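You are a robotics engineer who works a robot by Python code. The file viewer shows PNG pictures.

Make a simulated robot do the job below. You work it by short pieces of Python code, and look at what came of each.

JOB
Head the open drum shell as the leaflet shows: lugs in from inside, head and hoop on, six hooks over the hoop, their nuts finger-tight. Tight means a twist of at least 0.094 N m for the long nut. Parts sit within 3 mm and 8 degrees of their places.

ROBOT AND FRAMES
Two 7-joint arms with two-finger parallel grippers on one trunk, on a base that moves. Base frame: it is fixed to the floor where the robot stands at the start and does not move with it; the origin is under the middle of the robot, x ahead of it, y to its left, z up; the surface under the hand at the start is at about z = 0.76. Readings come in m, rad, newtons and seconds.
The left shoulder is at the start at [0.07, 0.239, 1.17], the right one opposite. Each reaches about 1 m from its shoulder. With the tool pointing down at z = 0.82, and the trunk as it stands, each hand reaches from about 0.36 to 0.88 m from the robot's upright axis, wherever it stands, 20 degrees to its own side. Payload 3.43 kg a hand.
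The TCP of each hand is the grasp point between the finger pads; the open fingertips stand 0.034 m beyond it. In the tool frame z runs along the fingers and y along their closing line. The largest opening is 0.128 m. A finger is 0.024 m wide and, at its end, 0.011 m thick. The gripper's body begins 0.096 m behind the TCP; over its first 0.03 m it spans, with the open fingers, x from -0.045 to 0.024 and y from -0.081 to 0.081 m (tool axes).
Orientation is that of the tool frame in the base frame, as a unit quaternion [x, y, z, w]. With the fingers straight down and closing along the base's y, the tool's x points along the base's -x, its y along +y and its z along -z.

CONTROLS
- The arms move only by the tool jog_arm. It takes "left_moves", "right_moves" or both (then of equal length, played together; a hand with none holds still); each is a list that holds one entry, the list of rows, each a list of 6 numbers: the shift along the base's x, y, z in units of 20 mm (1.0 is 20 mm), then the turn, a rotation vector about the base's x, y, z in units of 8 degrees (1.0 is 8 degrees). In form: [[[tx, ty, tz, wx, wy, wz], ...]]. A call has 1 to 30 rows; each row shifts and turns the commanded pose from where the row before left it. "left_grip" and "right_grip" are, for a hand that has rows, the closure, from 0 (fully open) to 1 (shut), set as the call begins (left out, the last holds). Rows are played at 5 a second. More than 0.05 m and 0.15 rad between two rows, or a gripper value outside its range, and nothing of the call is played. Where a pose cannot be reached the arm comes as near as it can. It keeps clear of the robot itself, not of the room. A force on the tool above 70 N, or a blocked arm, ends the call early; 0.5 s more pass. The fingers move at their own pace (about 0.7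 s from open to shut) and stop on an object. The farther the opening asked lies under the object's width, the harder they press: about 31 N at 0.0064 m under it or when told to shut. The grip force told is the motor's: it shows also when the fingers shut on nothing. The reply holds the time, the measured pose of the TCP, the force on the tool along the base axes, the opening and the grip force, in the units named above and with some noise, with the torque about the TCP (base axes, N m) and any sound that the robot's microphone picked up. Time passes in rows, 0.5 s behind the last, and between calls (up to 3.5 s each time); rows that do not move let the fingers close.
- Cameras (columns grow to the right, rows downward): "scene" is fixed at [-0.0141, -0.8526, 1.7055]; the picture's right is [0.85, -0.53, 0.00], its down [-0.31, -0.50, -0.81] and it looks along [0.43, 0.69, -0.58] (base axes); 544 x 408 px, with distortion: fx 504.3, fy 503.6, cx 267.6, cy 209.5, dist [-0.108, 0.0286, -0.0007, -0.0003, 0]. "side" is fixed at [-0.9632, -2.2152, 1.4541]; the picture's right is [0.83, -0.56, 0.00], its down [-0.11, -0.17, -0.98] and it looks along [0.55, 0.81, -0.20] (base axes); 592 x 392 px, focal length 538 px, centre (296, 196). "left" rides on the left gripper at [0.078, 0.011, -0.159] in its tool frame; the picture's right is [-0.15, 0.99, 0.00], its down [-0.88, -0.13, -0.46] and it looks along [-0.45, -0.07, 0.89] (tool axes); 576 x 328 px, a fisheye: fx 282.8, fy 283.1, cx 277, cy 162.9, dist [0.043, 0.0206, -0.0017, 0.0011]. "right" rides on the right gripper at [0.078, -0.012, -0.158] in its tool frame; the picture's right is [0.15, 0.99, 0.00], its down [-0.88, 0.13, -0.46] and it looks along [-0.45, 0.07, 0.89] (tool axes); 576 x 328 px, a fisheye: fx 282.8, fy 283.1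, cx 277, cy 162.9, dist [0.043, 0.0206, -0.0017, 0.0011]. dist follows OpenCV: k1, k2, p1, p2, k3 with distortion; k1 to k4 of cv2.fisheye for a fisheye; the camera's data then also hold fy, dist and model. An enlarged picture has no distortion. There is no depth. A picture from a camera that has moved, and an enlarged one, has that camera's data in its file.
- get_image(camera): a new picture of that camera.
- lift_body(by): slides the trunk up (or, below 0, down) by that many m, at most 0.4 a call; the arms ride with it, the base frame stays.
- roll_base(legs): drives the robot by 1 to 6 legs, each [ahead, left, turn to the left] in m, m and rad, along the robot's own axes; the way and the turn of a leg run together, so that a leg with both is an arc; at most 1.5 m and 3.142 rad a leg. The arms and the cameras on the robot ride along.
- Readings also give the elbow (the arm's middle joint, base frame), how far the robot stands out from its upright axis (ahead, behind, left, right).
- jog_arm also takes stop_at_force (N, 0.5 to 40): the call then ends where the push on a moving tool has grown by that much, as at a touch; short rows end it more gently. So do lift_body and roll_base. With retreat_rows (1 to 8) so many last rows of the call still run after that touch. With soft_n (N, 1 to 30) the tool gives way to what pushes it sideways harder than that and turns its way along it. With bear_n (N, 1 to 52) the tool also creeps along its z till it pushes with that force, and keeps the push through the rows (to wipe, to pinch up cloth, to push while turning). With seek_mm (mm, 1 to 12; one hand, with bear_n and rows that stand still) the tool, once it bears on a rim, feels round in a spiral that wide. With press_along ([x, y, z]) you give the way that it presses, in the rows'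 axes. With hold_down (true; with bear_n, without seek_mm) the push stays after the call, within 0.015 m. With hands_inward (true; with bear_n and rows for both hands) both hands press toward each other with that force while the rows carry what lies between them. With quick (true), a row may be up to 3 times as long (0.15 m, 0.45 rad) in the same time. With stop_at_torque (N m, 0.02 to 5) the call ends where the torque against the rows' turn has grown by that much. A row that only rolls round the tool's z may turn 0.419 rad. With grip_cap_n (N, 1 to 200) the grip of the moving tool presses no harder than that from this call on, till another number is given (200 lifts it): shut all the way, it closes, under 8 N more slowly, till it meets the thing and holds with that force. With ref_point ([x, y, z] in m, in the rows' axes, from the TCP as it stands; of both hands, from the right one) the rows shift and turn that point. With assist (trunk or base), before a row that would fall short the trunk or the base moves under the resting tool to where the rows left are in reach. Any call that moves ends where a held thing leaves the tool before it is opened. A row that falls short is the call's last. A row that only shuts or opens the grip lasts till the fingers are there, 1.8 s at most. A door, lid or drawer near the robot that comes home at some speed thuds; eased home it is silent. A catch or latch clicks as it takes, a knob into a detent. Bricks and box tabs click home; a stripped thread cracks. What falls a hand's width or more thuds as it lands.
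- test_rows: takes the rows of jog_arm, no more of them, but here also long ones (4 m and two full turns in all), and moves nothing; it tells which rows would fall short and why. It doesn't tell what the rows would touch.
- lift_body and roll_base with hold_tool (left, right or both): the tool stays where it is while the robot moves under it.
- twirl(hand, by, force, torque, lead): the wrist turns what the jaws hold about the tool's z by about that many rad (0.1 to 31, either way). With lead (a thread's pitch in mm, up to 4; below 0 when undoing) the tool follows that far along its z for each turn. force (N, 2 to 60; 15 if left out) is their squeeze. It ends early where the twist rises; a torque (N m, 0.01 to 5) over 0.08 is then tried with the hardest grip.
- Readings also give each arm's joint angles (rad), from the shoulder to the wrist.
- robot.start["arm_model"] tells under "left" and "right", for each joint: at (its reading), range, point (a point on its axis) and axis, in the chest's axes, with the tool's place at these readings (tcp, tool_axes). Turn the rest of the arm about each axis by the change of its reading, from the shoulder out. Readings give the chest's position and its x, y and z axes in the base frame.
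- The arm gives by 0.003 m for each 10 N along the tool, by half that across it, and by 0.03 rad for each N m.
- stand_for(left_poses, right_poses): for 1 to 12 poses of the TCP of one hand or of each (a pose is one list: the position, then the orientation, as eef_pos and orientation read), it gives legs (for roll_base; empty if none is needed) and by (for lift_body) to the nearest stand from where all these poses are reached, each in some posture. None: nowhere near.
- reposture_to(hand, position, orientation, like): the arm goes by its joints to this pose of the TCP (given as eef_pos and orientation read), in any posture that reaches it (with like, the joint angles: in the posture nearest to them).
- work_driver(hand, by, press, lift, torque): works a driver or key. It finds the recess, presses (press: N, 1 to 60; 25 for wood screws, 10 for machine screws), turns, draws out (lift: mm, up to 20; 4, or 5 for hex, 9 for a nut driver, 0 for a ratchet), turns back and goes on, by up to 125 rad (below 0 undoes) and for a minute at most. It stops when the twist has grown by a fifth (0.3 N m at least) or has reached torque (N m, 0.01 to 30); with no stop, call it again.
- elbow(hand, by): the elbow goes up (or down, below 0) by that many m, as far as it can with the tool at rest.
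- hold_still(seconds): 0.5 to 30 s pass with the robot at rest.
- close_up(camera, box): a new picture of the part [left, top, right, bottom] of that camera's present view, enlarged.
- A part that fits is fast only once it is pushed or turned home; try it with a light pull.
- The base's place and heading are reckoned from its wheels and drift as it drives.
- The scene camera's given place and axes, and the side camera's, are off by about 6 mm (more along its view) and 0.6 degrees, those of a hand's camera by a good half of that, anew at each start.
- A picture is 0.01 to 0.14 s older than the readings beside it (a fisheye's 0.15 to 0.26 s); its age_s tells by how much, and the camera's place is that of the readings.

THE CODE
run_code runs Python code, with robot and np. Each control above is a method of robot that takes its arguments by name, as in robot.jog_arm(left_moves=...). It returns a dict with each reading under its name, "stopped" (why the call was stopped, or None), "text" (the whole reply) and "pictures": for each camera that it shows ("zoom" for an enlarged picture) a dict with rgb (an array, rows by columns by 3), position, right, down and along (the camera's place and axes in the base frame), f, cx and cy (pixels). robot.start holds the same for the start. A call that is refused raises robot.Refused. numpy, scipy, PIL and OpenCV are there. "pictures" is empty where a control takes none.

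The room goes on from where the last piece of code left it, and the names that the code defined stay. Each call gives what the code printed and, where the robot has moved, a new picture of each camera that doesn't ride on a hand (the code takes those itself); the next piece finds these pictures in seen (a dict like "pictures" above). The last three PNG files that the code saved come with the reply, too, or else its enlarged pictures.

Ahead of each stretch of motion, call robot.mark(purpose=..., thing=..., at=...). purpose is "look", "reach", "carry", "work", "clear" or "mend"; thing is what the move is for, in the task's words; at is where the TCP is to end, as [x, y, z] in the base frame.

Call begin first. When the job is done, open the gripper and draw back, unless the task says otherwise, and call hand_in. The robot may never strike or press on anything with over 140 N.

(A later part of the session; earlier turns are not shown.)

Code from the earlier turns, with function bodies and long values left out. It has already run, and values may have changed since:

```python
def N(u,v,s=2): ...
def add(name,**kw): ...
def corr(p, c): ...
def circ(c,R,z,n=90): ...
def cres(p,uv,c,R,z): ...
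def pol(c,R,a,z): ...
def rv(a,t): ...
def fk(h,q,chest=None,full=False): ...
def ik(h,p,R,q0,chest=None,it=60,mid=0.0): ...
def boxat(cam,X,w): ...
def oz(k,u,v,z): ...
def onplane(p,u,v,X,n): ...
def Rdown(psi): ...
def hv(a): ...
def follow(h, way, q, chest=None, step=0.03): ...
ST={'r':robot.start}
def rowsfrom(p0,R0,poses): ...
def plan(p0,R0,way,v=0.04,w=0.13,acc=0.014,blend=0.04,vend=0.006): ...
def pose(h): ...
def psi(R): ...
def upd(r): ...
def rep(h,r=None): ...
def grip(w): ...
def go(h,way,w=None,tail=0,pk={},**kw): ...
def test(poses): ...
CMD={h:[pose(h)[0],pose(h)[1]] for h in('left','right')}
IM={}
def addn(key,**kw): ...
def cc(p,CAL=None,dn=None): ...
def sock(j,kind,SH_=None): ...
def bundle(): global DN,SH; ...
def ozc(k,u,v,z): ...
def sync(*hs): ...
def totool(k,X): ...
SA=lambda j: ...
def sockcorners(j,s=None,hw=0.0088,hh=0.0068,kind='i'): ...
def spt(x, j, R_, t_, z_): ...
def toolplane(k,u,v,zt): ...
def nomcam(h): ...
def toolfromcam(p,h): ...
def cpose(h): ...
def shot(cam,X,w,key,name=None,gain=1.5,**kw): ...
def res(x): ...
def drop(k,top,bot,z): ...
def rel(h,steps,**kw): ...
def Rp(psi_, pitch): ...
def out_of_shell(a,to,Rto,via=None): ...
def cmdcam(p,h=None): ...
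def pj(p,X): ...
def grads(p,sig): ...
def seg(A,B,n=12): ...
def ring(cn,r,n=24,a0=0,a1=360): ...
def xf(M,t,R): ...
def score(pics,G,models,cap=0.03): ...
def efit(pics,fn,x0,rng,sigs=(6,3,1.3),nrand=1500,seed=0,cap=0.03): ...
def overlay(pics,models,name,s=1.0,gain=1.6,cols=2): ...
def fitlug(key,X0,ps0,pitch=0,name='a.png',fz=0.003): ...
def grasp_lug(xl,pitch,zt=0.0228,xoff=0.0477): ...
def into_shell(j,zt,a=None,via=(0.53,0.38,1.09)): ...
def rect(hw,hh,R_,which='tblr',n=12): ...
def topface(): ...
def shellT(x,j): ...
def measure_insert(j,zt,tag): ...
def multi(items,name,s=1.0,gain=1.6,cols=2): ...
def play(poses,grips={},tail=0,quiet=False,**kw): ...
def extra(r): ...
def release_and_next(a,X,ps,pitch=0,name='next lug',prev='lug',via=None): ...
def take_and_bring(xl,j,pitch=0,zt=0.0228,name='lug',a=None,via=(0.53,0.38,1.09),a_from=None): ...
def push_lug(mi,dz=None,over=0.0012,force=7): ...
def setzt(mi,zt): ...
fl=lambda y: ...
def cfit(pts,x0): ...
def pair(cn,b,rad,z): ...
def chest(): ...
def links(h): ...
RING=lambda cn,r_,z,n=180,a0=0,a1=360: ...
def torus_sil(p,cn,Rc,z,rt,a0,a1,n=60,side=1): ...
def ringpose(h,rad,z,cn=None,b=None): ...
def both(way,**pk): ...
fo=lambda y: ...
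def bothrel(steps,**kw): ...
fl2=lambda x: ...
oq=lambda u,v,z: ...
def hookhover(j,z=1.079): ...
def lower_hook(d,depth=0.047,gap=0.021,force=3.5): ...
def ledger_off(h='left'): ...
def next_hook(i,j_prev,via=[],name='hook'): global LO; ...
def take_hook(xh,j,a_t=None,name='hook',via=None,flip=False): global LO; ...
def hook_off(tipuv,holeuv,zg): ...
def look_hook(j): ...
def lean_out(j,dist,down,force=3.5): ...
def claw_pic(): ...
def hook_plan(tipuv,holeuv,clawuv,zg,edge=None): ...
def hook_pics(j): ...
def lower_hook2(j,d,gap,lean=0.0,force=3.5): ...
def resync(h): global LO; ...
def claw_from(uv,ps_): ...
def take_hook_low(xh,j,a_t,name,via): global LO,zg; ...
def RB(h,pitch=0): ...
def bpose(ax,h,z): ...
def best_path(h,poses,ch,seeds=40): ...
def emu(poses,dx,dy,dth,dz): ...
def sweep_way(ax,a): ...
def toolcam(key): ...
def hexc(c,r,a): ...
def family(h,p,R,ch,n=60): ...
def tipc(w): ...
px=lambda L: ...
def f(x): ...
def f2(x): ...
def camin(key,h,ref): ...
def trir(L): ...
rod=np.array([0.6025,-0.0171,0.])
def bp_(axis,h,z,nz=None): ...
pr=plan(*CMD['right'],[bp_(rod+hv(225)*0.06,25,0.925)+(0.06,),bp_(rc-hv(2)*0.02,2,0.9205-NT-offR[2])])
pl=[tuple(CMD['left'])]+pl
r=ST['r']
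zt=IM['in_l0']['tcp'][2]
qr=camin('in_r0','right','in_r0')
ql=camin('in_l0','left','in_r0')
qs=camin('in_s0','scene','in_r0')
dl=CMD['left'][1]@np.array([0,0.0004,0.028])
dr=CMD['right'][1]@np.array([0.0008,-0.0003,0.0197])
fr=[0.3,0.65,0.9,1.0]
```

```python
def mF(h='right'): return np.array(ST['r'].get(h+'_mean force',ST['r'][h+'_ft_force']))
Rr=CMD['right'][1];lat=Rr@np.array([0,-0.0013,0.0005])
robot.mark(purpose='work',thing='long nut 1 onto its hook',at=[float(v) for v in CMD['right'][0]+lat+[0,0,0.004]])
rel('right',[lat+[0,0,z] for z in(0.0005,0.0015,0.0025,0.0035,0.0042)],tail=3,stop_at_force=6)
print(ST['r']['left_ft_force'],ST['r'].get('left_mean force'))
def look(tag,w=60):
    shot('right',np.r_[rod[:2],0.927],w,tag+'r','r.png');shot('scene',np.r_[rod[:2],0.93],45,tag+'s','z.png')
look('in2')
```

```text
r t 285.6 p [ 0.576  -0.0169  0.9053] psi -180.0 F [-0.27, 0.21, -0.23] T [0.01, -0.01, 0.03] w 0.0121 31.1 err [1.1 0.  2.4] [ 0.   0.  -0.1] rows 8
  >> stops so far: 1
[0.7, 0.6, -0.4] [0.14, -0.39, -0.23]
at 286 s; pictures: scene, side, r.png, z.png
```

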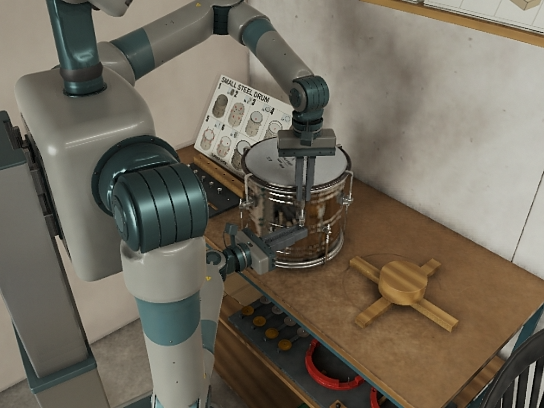

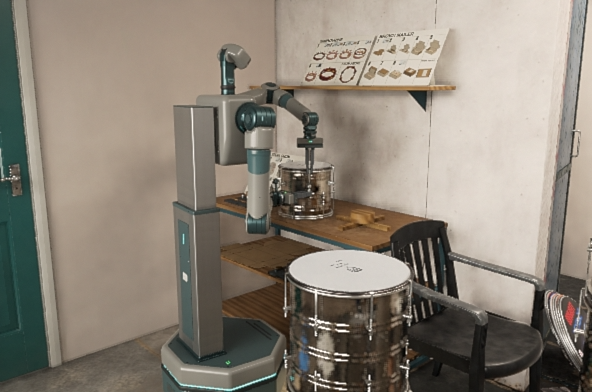

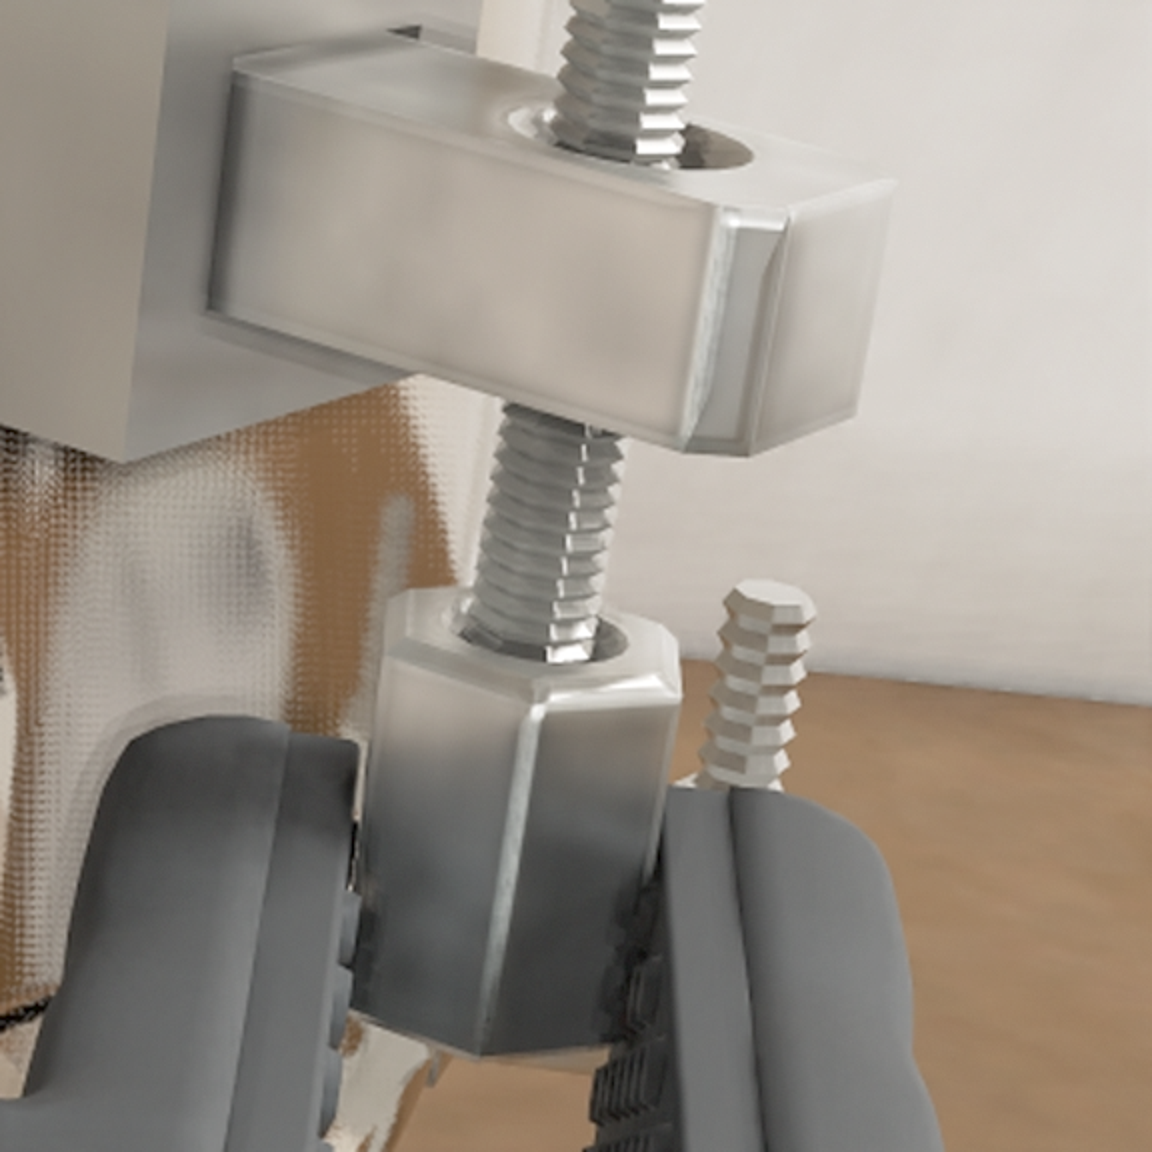

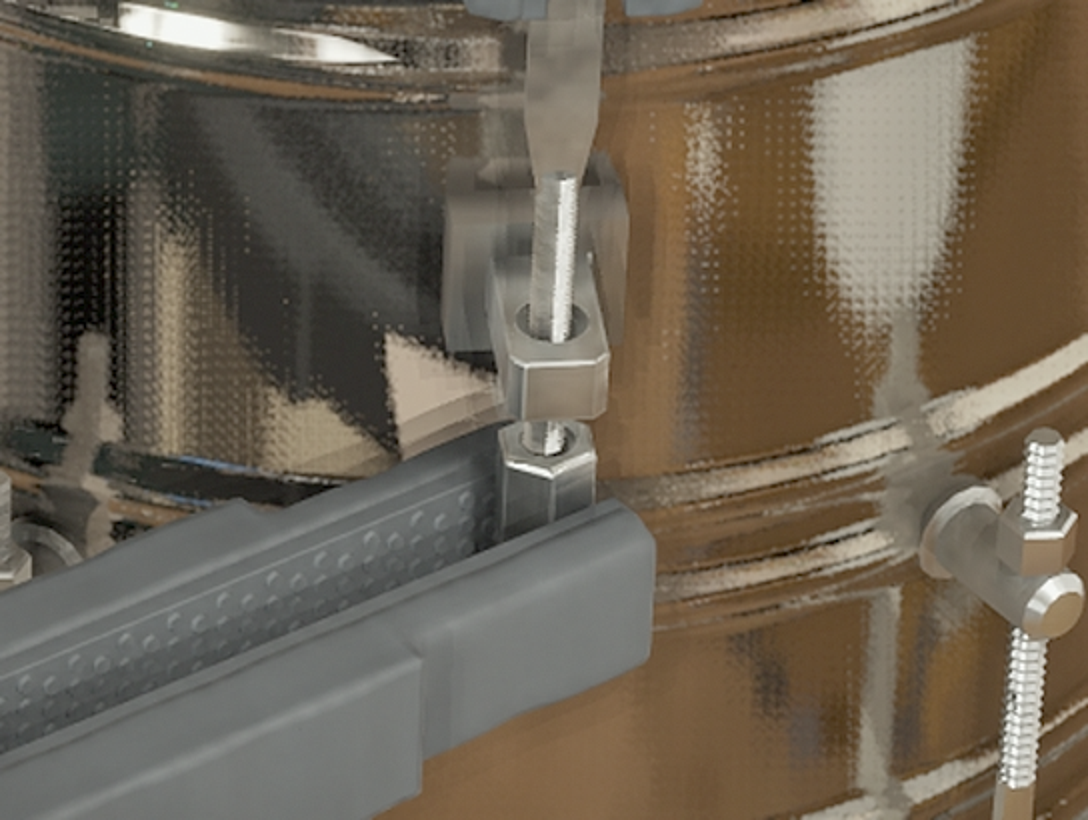

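```python
z0=CMD['right'][0][2]
rel('right',[(0,0,0.0006*k) for k in range(1,11)],stop_at_force=2.5)
print(CMD['right'][0][2]-z0);print(ST['r']['text'])
look('in3')
```

```text
r t 288.0 p [ 0.576  -0.0156  0.9108] psi -180.0 F [-0.3, 0.4, 0.6] T [-0.03, -0.02, 0.0] w 0.0121 31.4 err [1.1 1.3 1.9] [ 0.   0.  -0.1] rows 10
  >> stops so far: 1
0.006000000000000005
clock: 288.0
left_eef_pos: [0.5989, -0.0245, 1.0432]
left_orientation: [-0.513, 0.858, 0.001, -0.002]
left_ft_force: [-0.7, -0.5, 0.6]
left_ft_torque: [-0.01, -0.03, 0.01]
left_gripper_width: 0.0092
left_gripper_force: 30.9
left_joint angles: [1.829, 0.326, -1.977, 1.944, 1.696, -1.19, 2.621]
left_elbow: [0.5548, 0.2878, 1.4069]
right_eef_pos: [0.576, -0.0156, 0.9108]
right_orientation: [0.707, 0.012, 0.707, -0.012]
right_ft_force: [-0.3, 0.4, 0.6]
right_ft_torque: [-0.03, -0.02, 0.0]
right_gripper_width: 0.0121
right_gripper_force: 31.4
right_joint angles: [-0.079, 0.051, -0.932, 1.845, -1.459, -0.906, -1.805]
right_elbow: [0.1357, -0.2961, 0.8836]
right joints allow a turn about the tool's z of: [4.712, -1.222]
trunk travel left (down, up): [-0.791, 0.149]
robot x, y, heading: [0.0815, -0.0568, -0.002]
stands out: [0.587, 0.299, 0.422, 0.316]
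chest position: [0.0851, -0.06, 1.3116]
chest axes: [[1.0, 0.0008, -0.003], [-0.0008, 1.0, -0.0004], [0.003, 0.0004, 1.0]]
stops so far: 1
at 288 s; pictures: scene, side, r.png, z.png
```

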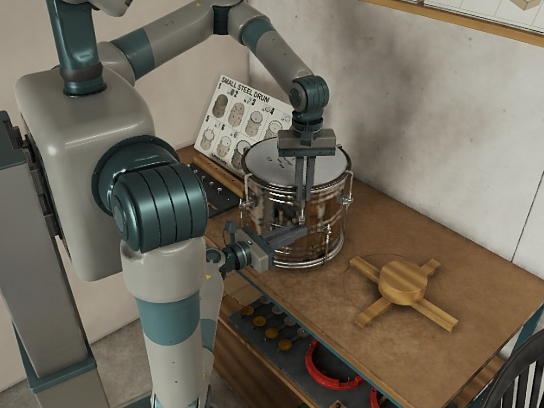

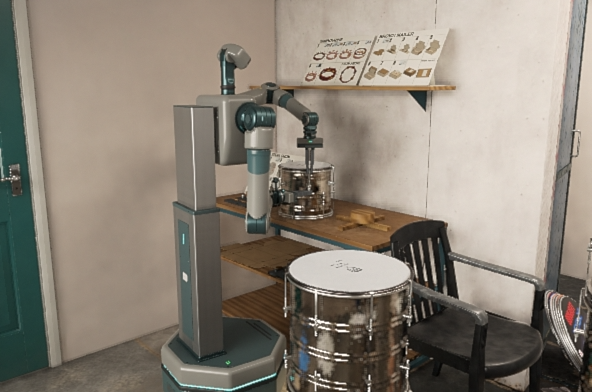

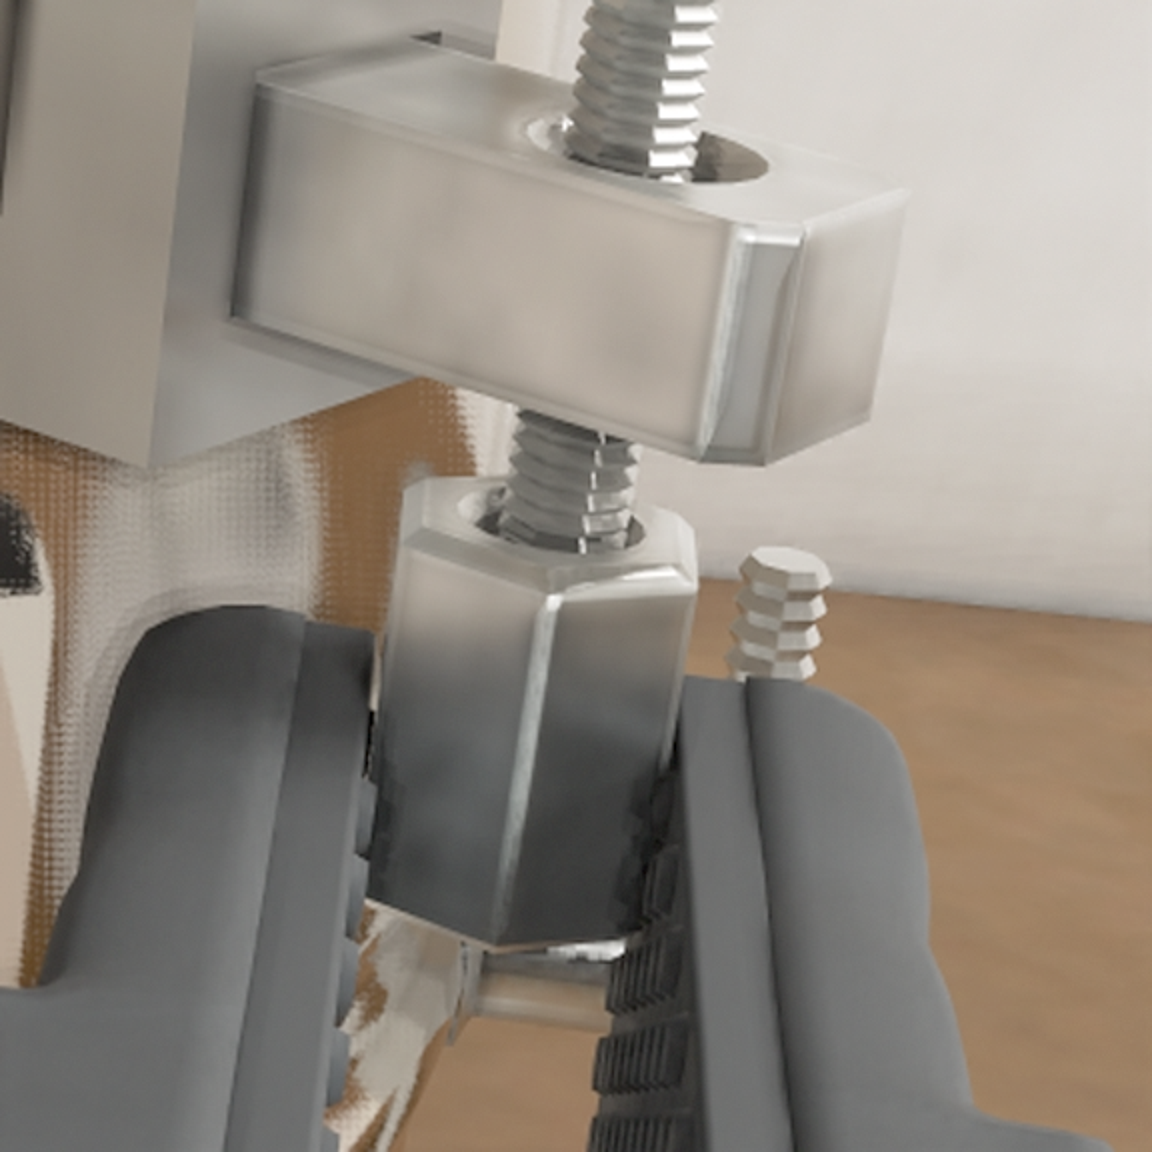

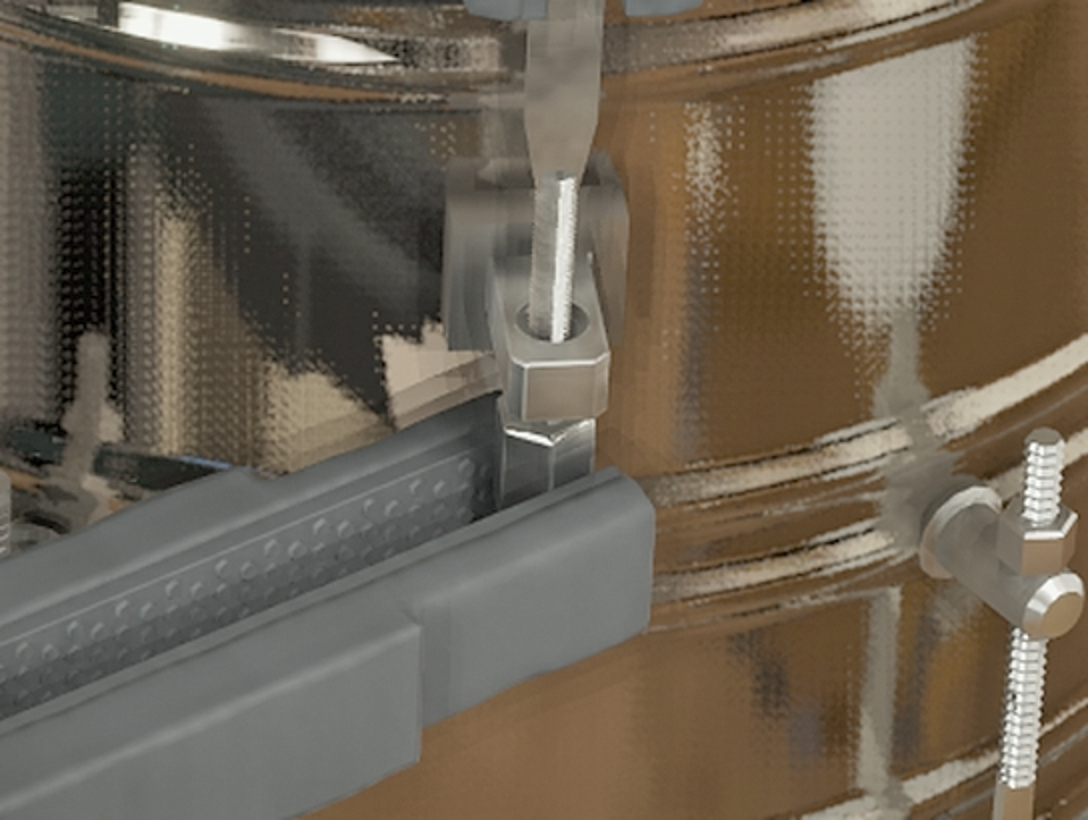

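```python
z0=CMD['right'][0][2]
rel('right',[(0,0,0.0005*k) for k in range(1,14)],stop_at_force=2.5)
print(CMD['right'][0][2]-z0);print(ST['r']['text'])
look('in4')
```

```text
r t 291.9 p [ 0.5752 -0.0152  0.9163] psi 124.6 F [0.7, -0.2, 0.5] T [0.13, 0.07, -0.07] w 0.0121 31.0 err [0.3 1.7 0.9] [ 0.2  0.2 -0.1] rows 13
  >> stops so far: 1 | stopped in row 13 (right hand): the force on the tool changed by as much as was asked; the commanded pose now lies on the row's line, as far along as the tool got
0.00649999999999995
clock: 291.9
left_eef_pos: [0.599, -0.0219, 1.0473]
left_orientation: [-0.513, 0.858, 0.002, -0.001]
left_ft_force: [0.8, -0.3, 1.3]
left_ft_torque: [0.02, -0.07, 0.01]
left_gripper_width: 0.0092
left_gripper_force: 30.9
left_joint angles: [1.834, 0.328, -1.974, 1.946, 1.7, -1.194, 2.621]
left_elbow: [0.5544, 0.2874, 1.4083]
right_eef_pos: [0.5752, -0.0152, 0.9163]
right_orientation: [0.708, 0.01, 0.706, -0.013]
right_ft_force: [0.7, -0.2, 0.5]
right_ft_torque: [0.13, 0.07, -0.07]
right_gripper_width: 0.0121
right_gripper_force: 31.0
right_joint angles: [-0.08, 0.045, -0.93, 1.861, -1.447, -0.906, -1.826]
right_elbow: [0.1366, -0.295, 0.882]
right joints allow a turn about the tool's z of: [4.712, -1.222]
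trunk travel left (down, up): [-0.791, 0.149]
robot x, y, heading: [0.0815, -0.0568, -0.002]
stands out: [0.587, 0.299, 0.423, 0.315]
chest position: [0.0851, -0.06, 1.3116]
chest axes: [[1.0, 0.0008, -0.003], [-0.0008, 1.0, -0.0005], [0.003, 0.0005, 1.0]]
stops so far: 1
stopped in row 13 (right hand): the force on the tool changed by as much as was asked; the commanded pose now lies on the row's line, as far along as the tool got
at 292 s; pictures: scene, side, r.png, z.png
```

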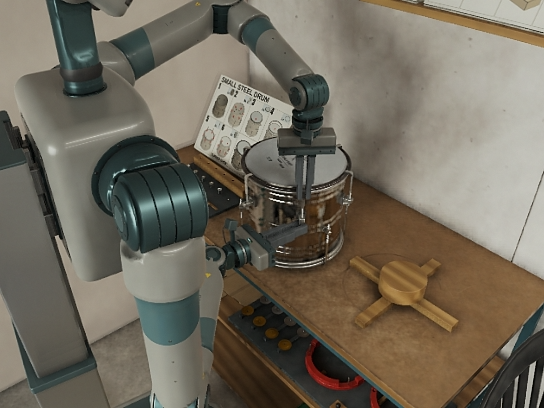

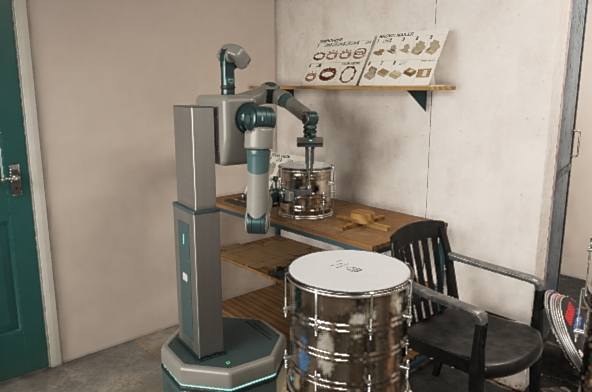

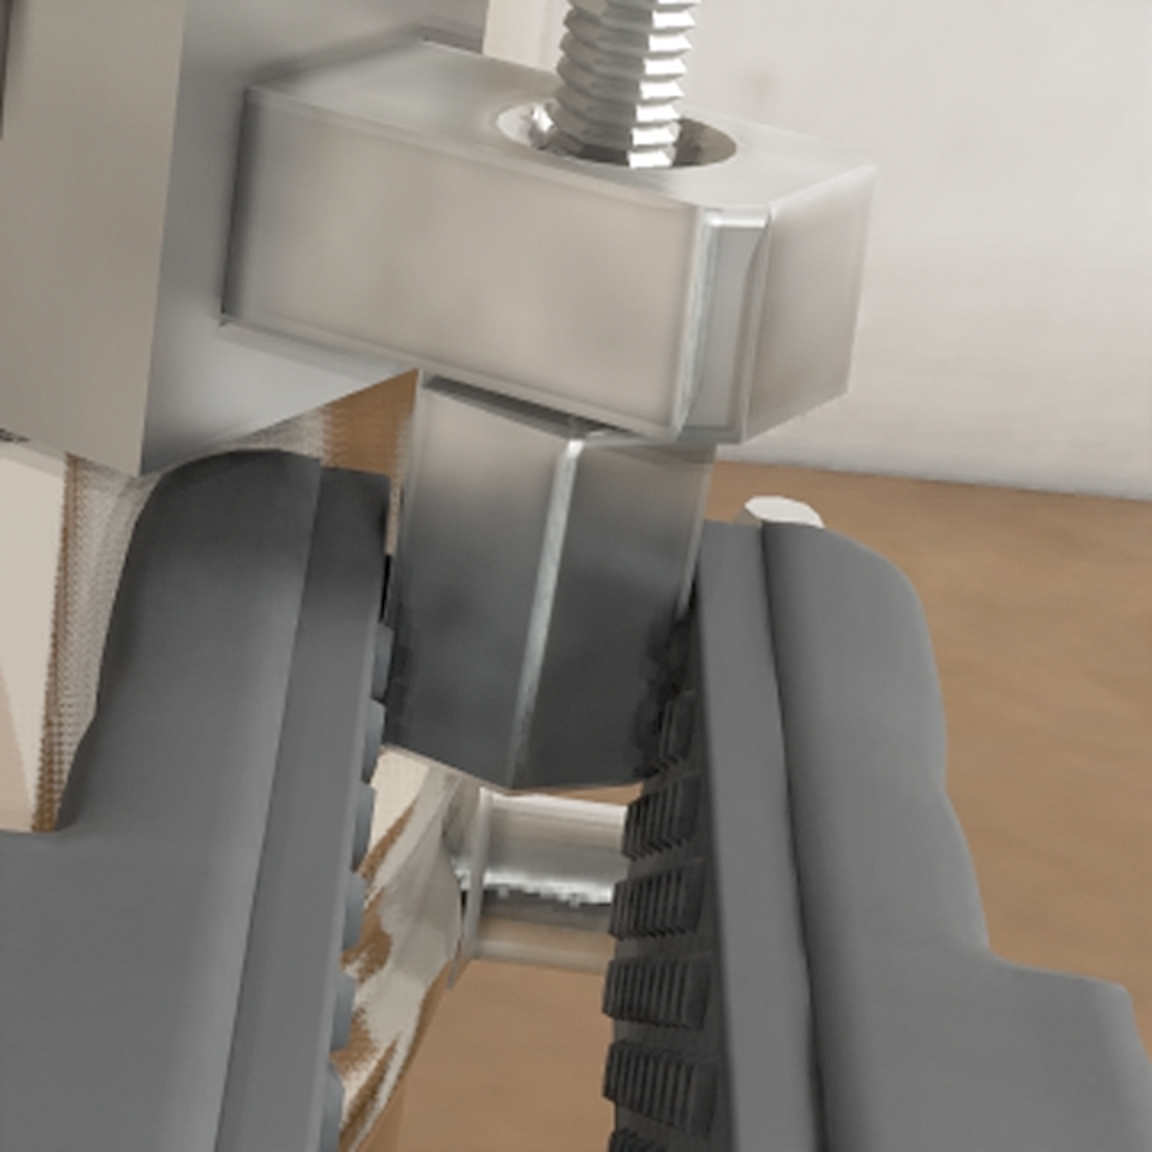

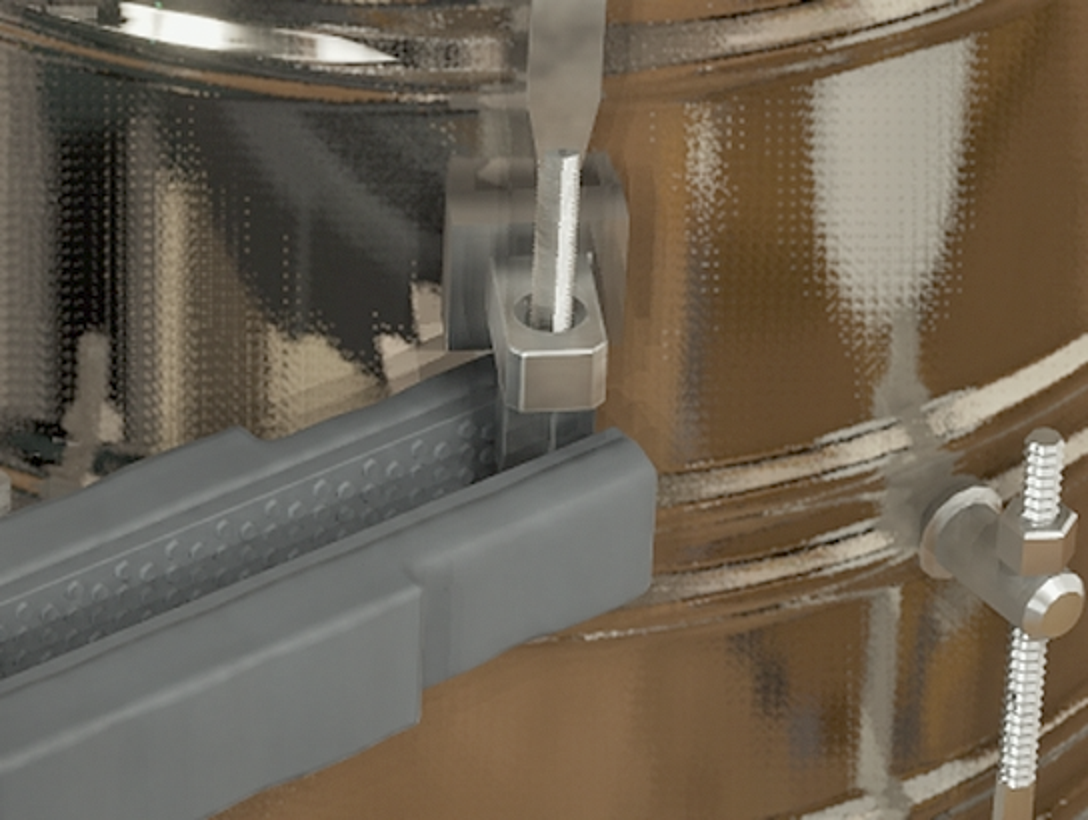

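```python
r=upd(robot.hold_still(seconds=1.0));print(r['text'])
shot('scene',np.r_[rod[:2],1.02],45,'in5s','z.png')
shot('right',np.r_[rod[:2],0.99],110,'in5r','r.png')
shot('left',np.r_[rod[:2],0.935],60,'in5l','l.png')
for h in('left','right'): print(h,cpose(h)[0],CMD[h][0])
print(IM['in_l1']['tcp'],IM['in5l']['tcp'])
```

```text
clock: 292.9
left_eef_pos: [0.5977, -0.0235, 1.0469]
left_orientation: [-0.513, 0.858, 0.001, -0.002]
left_ft_force: [0.1, 1.2, -0.9]
left_mean force: [0.19, 0.71, 0.08]
left_ft_torque: [-0.01, -0.01, 0.01]
left_gripper_width: 0.0092
left_gripper_force: 31.2
left_joint angles: [1.833, 0.328, -1.974, 1.946, 1.7, -1.192, 2.621]
left_elbow: [0.5559, 0.2909, 1.4048]
right_eef_pos: [0.5753, -0.0154, 0.916]
right_orientation: [0.708, 0.011, 0.706, -0.014]
right_ft_force: [0.3, -0.7, 0.7]
right_mean force: [0.04, -0.83, 0.41]
right_ft_torque: [0.11, 0.04, -0.07]
right_gripper_width: 0.0121
right_gripper_force: 31.3
right_joint angles: [-0.082, 0.047, -0.93, 1.861, -1.447, -0.906, -1.826]
right_elbow: [0.1336, -0.2967, 0.8828]
trunk travel left (down, up): [-0.791, 0.149]
robot x, y, heading: [0.0815, -0.0568, -0.002]
stands out: [0.587, 0.299, 0.423, 0.315]
chest position: [0.0851, -0.06, 1.3116]
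chest axes: [[1.0, 0.0008, -0.003], [-0.0008, 1.0, -0.0005], [0.003, 0.0005, 1.0]]
stops so far: 1
left [ 0.6006 -0.0231  1.0476] [ 0.5985 -0.021   1.043 ]
right [ 0.575  -0.0163  0.9153] [ 0.5749 -0.0169  0.9154]
[ 0.5984 -0.0226  1.0434] [ 0.6006 -0.0231  1.0476]
at 293 s; pictures: scene, side, z.png, r.png, l.png
```

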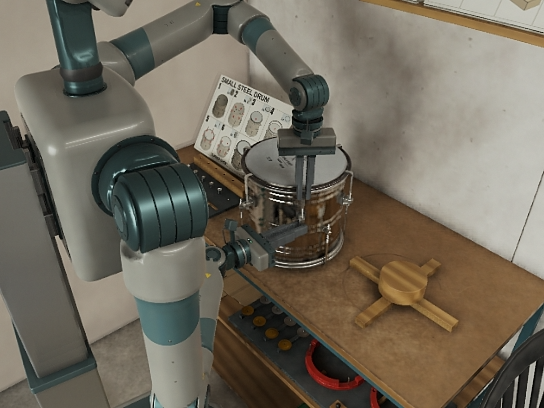

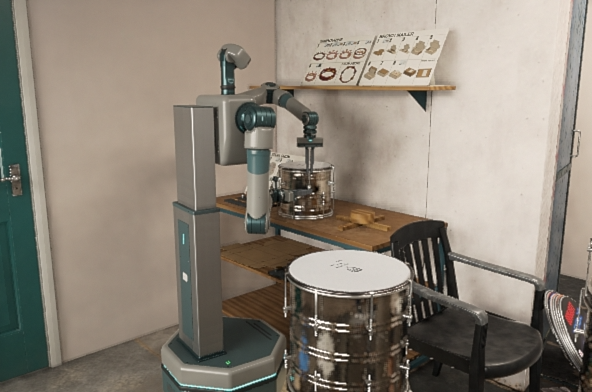

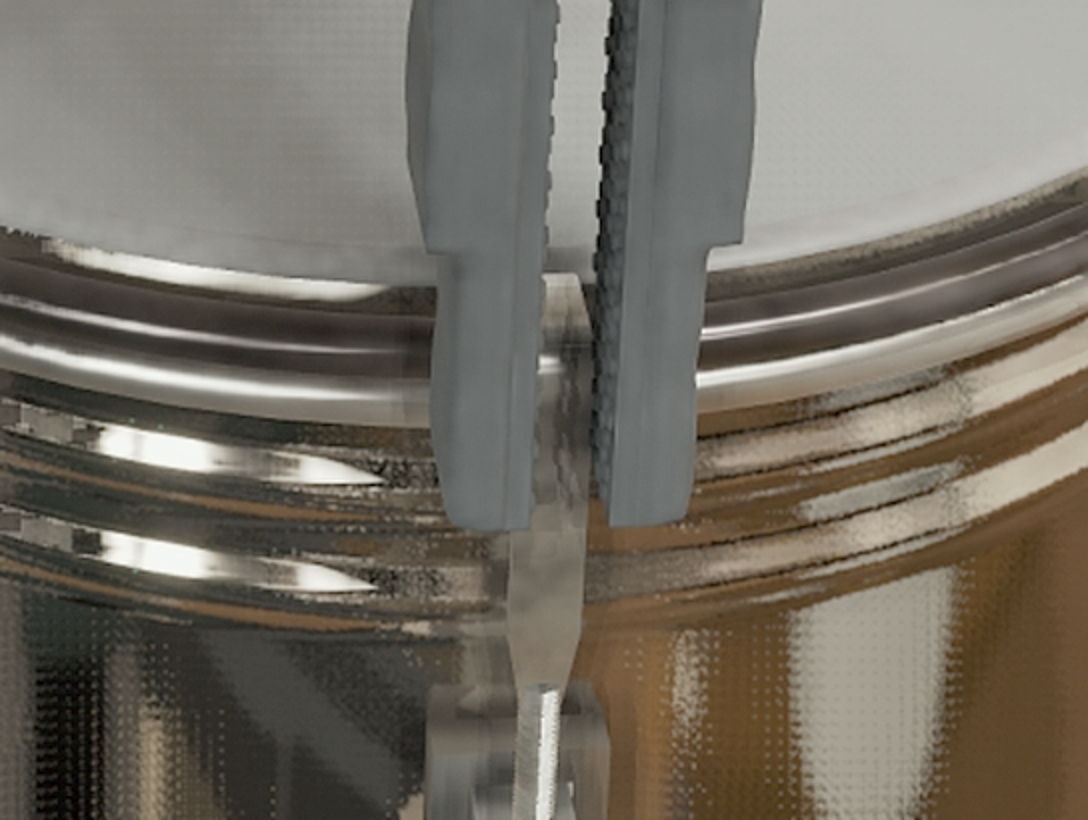

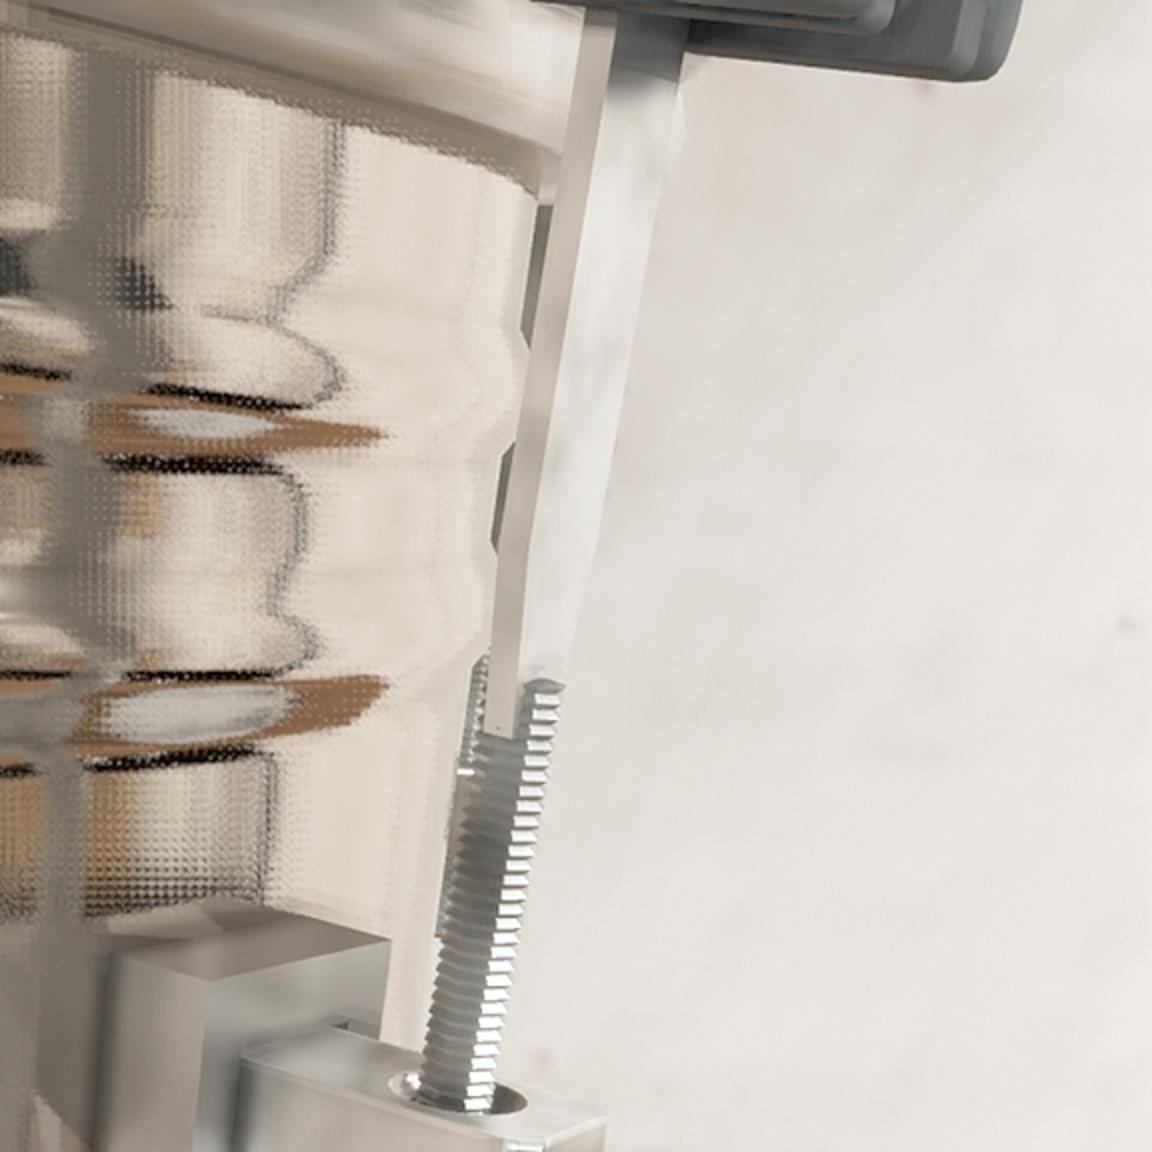

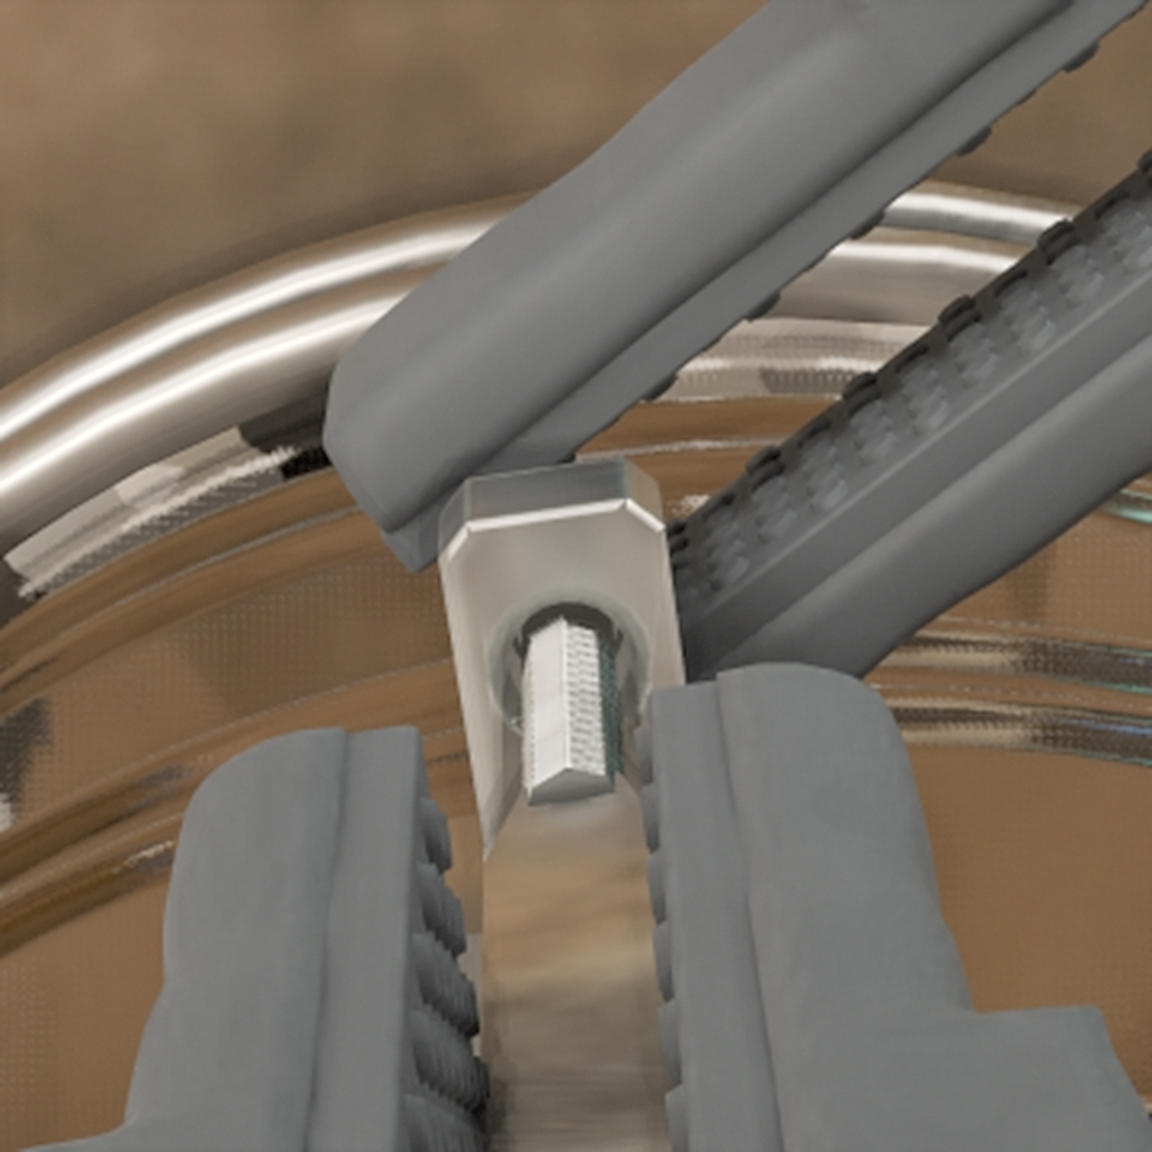

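```python
CMD['right'][0]=CMD['right'][0].copy();CMD['right'][0][2]=0.9138
CMD['left'][0]=CMD['left'][0].copy();CMD['left'][0][2]=1.0466
out=hv(242)
L=[(0,0,-0.0012),(0,0,-0.0024),(0,0,-0.0034),(0,0,-0.0034),(0,0,-0.0034),(0,0,-0.0034)]
Rr_=[np.array([0,0,-0.0012]),np.array([0,0,-0.0024]),np.array([0,0,-0.0034]),out*0.001+[0,0,-0.0038],out*0.002+[0,0,-0.004],out*0.003+[0,0,-0.004]]
robot.mark(purpose='work',thing='long nut 1 (light pull to try the thread)',at=[float(v) for v in CMD['right'][0]+Rr_[-1]])
play({'left':[(CMD['left'][0]+np.array(s),CMD['left'][1]) for s in L],'right':[(CMD['right'][0]+s,CMD['right'][1]) for s in Rr_]},tail=4)
look('in6')
```

```text
l t 295.0 p [ 0.5982 -0.0239  1.044 ] psi 61.8 F [-0.63, -0.59, 3.16] T [-0.2, 0.07, -0.01] w 0.0092 30.9 err [-0.3 -2.9  0.8] [-0.4  0.4 -0.2] rows 10
r t 295.0 p [ 0.5759 -0.0188  0.9116] psi -0.0 F [0.83, 2.66, 0.06] T [-0.04, 0.02, 0.08] w 0.0121 31.0 err [2.4 0.8 1.8] [-0.  -0.   0.3] rows 10
  >> stops so far: 1
at 295 s; pictures: scene, side, r.png, z.png
```

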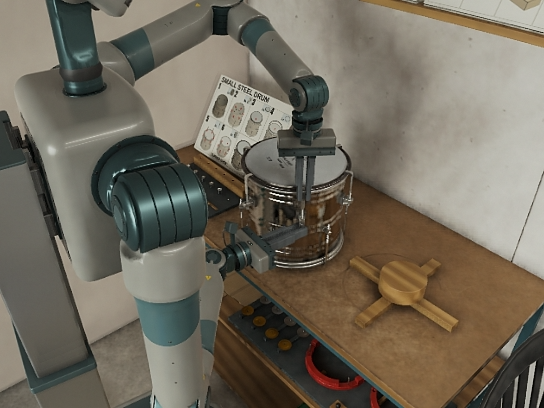

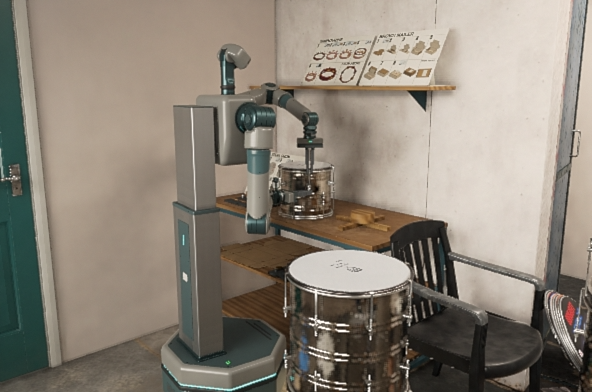

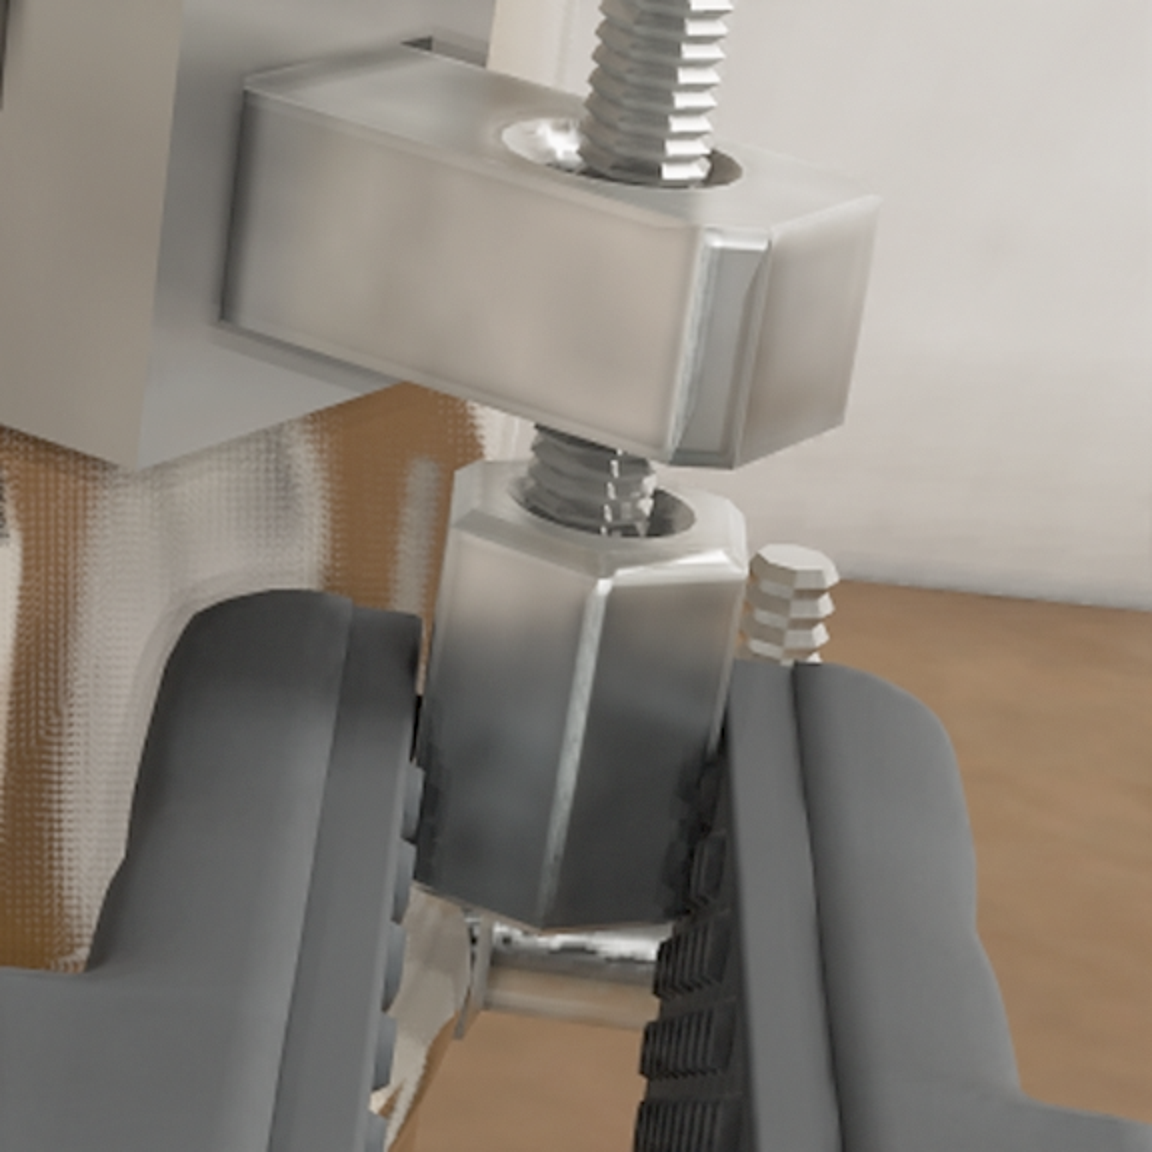

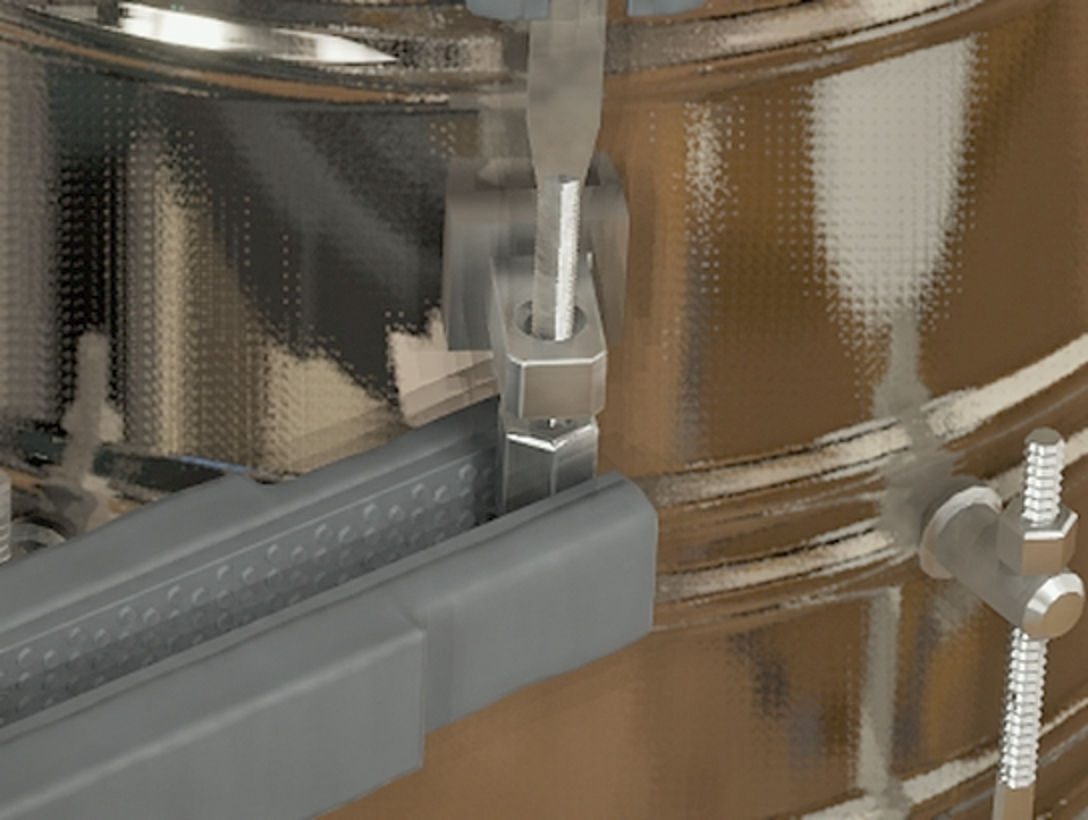

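```python
pL,RL=CMD['left'];pR,RR=CMD['right']
piv=pL+hv(62)*0.018+[0,0,-0.018]
def tiltL(pL,RL,deg,shift):
    M=rv(hv(242-90),np.radians(deg))   # swings points below the pivot outward
    return (piv+M@(pL-piv)+shift,M@RL)
t=tiltL(pL,RL,0.7,np.zeros(3));print('rod end moves',(t[1]@RL.T@np.array([0,0,-0.1])-np.array([0,0,-0.1]))@out*1e3)
fr=[0.25,0.5,0.75,1.0]
PL=[tiltL(pL,RL,0.7*f_,out*0.0023*f_+[0,0,0.0004*min(1,2*f_)]) for f_ in fr]
PR=[(pR+out*0.0012*f_+[0,0,0.001*f_],RR) for f_ in fr]+[(pR+out*0.0012+[0,0,z],RR) for z in(0.002,0.003)]
if (t[1]@RL.T@np.array([0,0,-0.1]))@out>0:
    robot.mark(purpose='work',thing='long nut 1 onto its thread',at=[float(v) for v in PR[-1][0]])
    play({'left':PL,'right':PR},tail=4)
    look('in7')
```

```text
rod end moves 1.221700083524717
l t 297.5 p [ 0.5969 -0.0251  1.0455] psi 61.8 F [0.65, 0.64, 3.37] T [0.03, -0.01, 0.0] w 0.0092 31.1 err [-0.6 -2.3  1.7] [ 0.1  0.  -0.2] rows 10
r t 297.5 p [ 0.5733 -0.0215  0.9133] psi -165.0 F [0.51, 1.13, -0.12] T [-0.04, 0.16, 0.0] w 0.0121 31.4 err [ 0.4 -0.9  0.5] [-0.1  0.3 -0.1] rows 10
  >> stops so far: 1
at 298 s; pictures: scene, side, r.png, z.png
```

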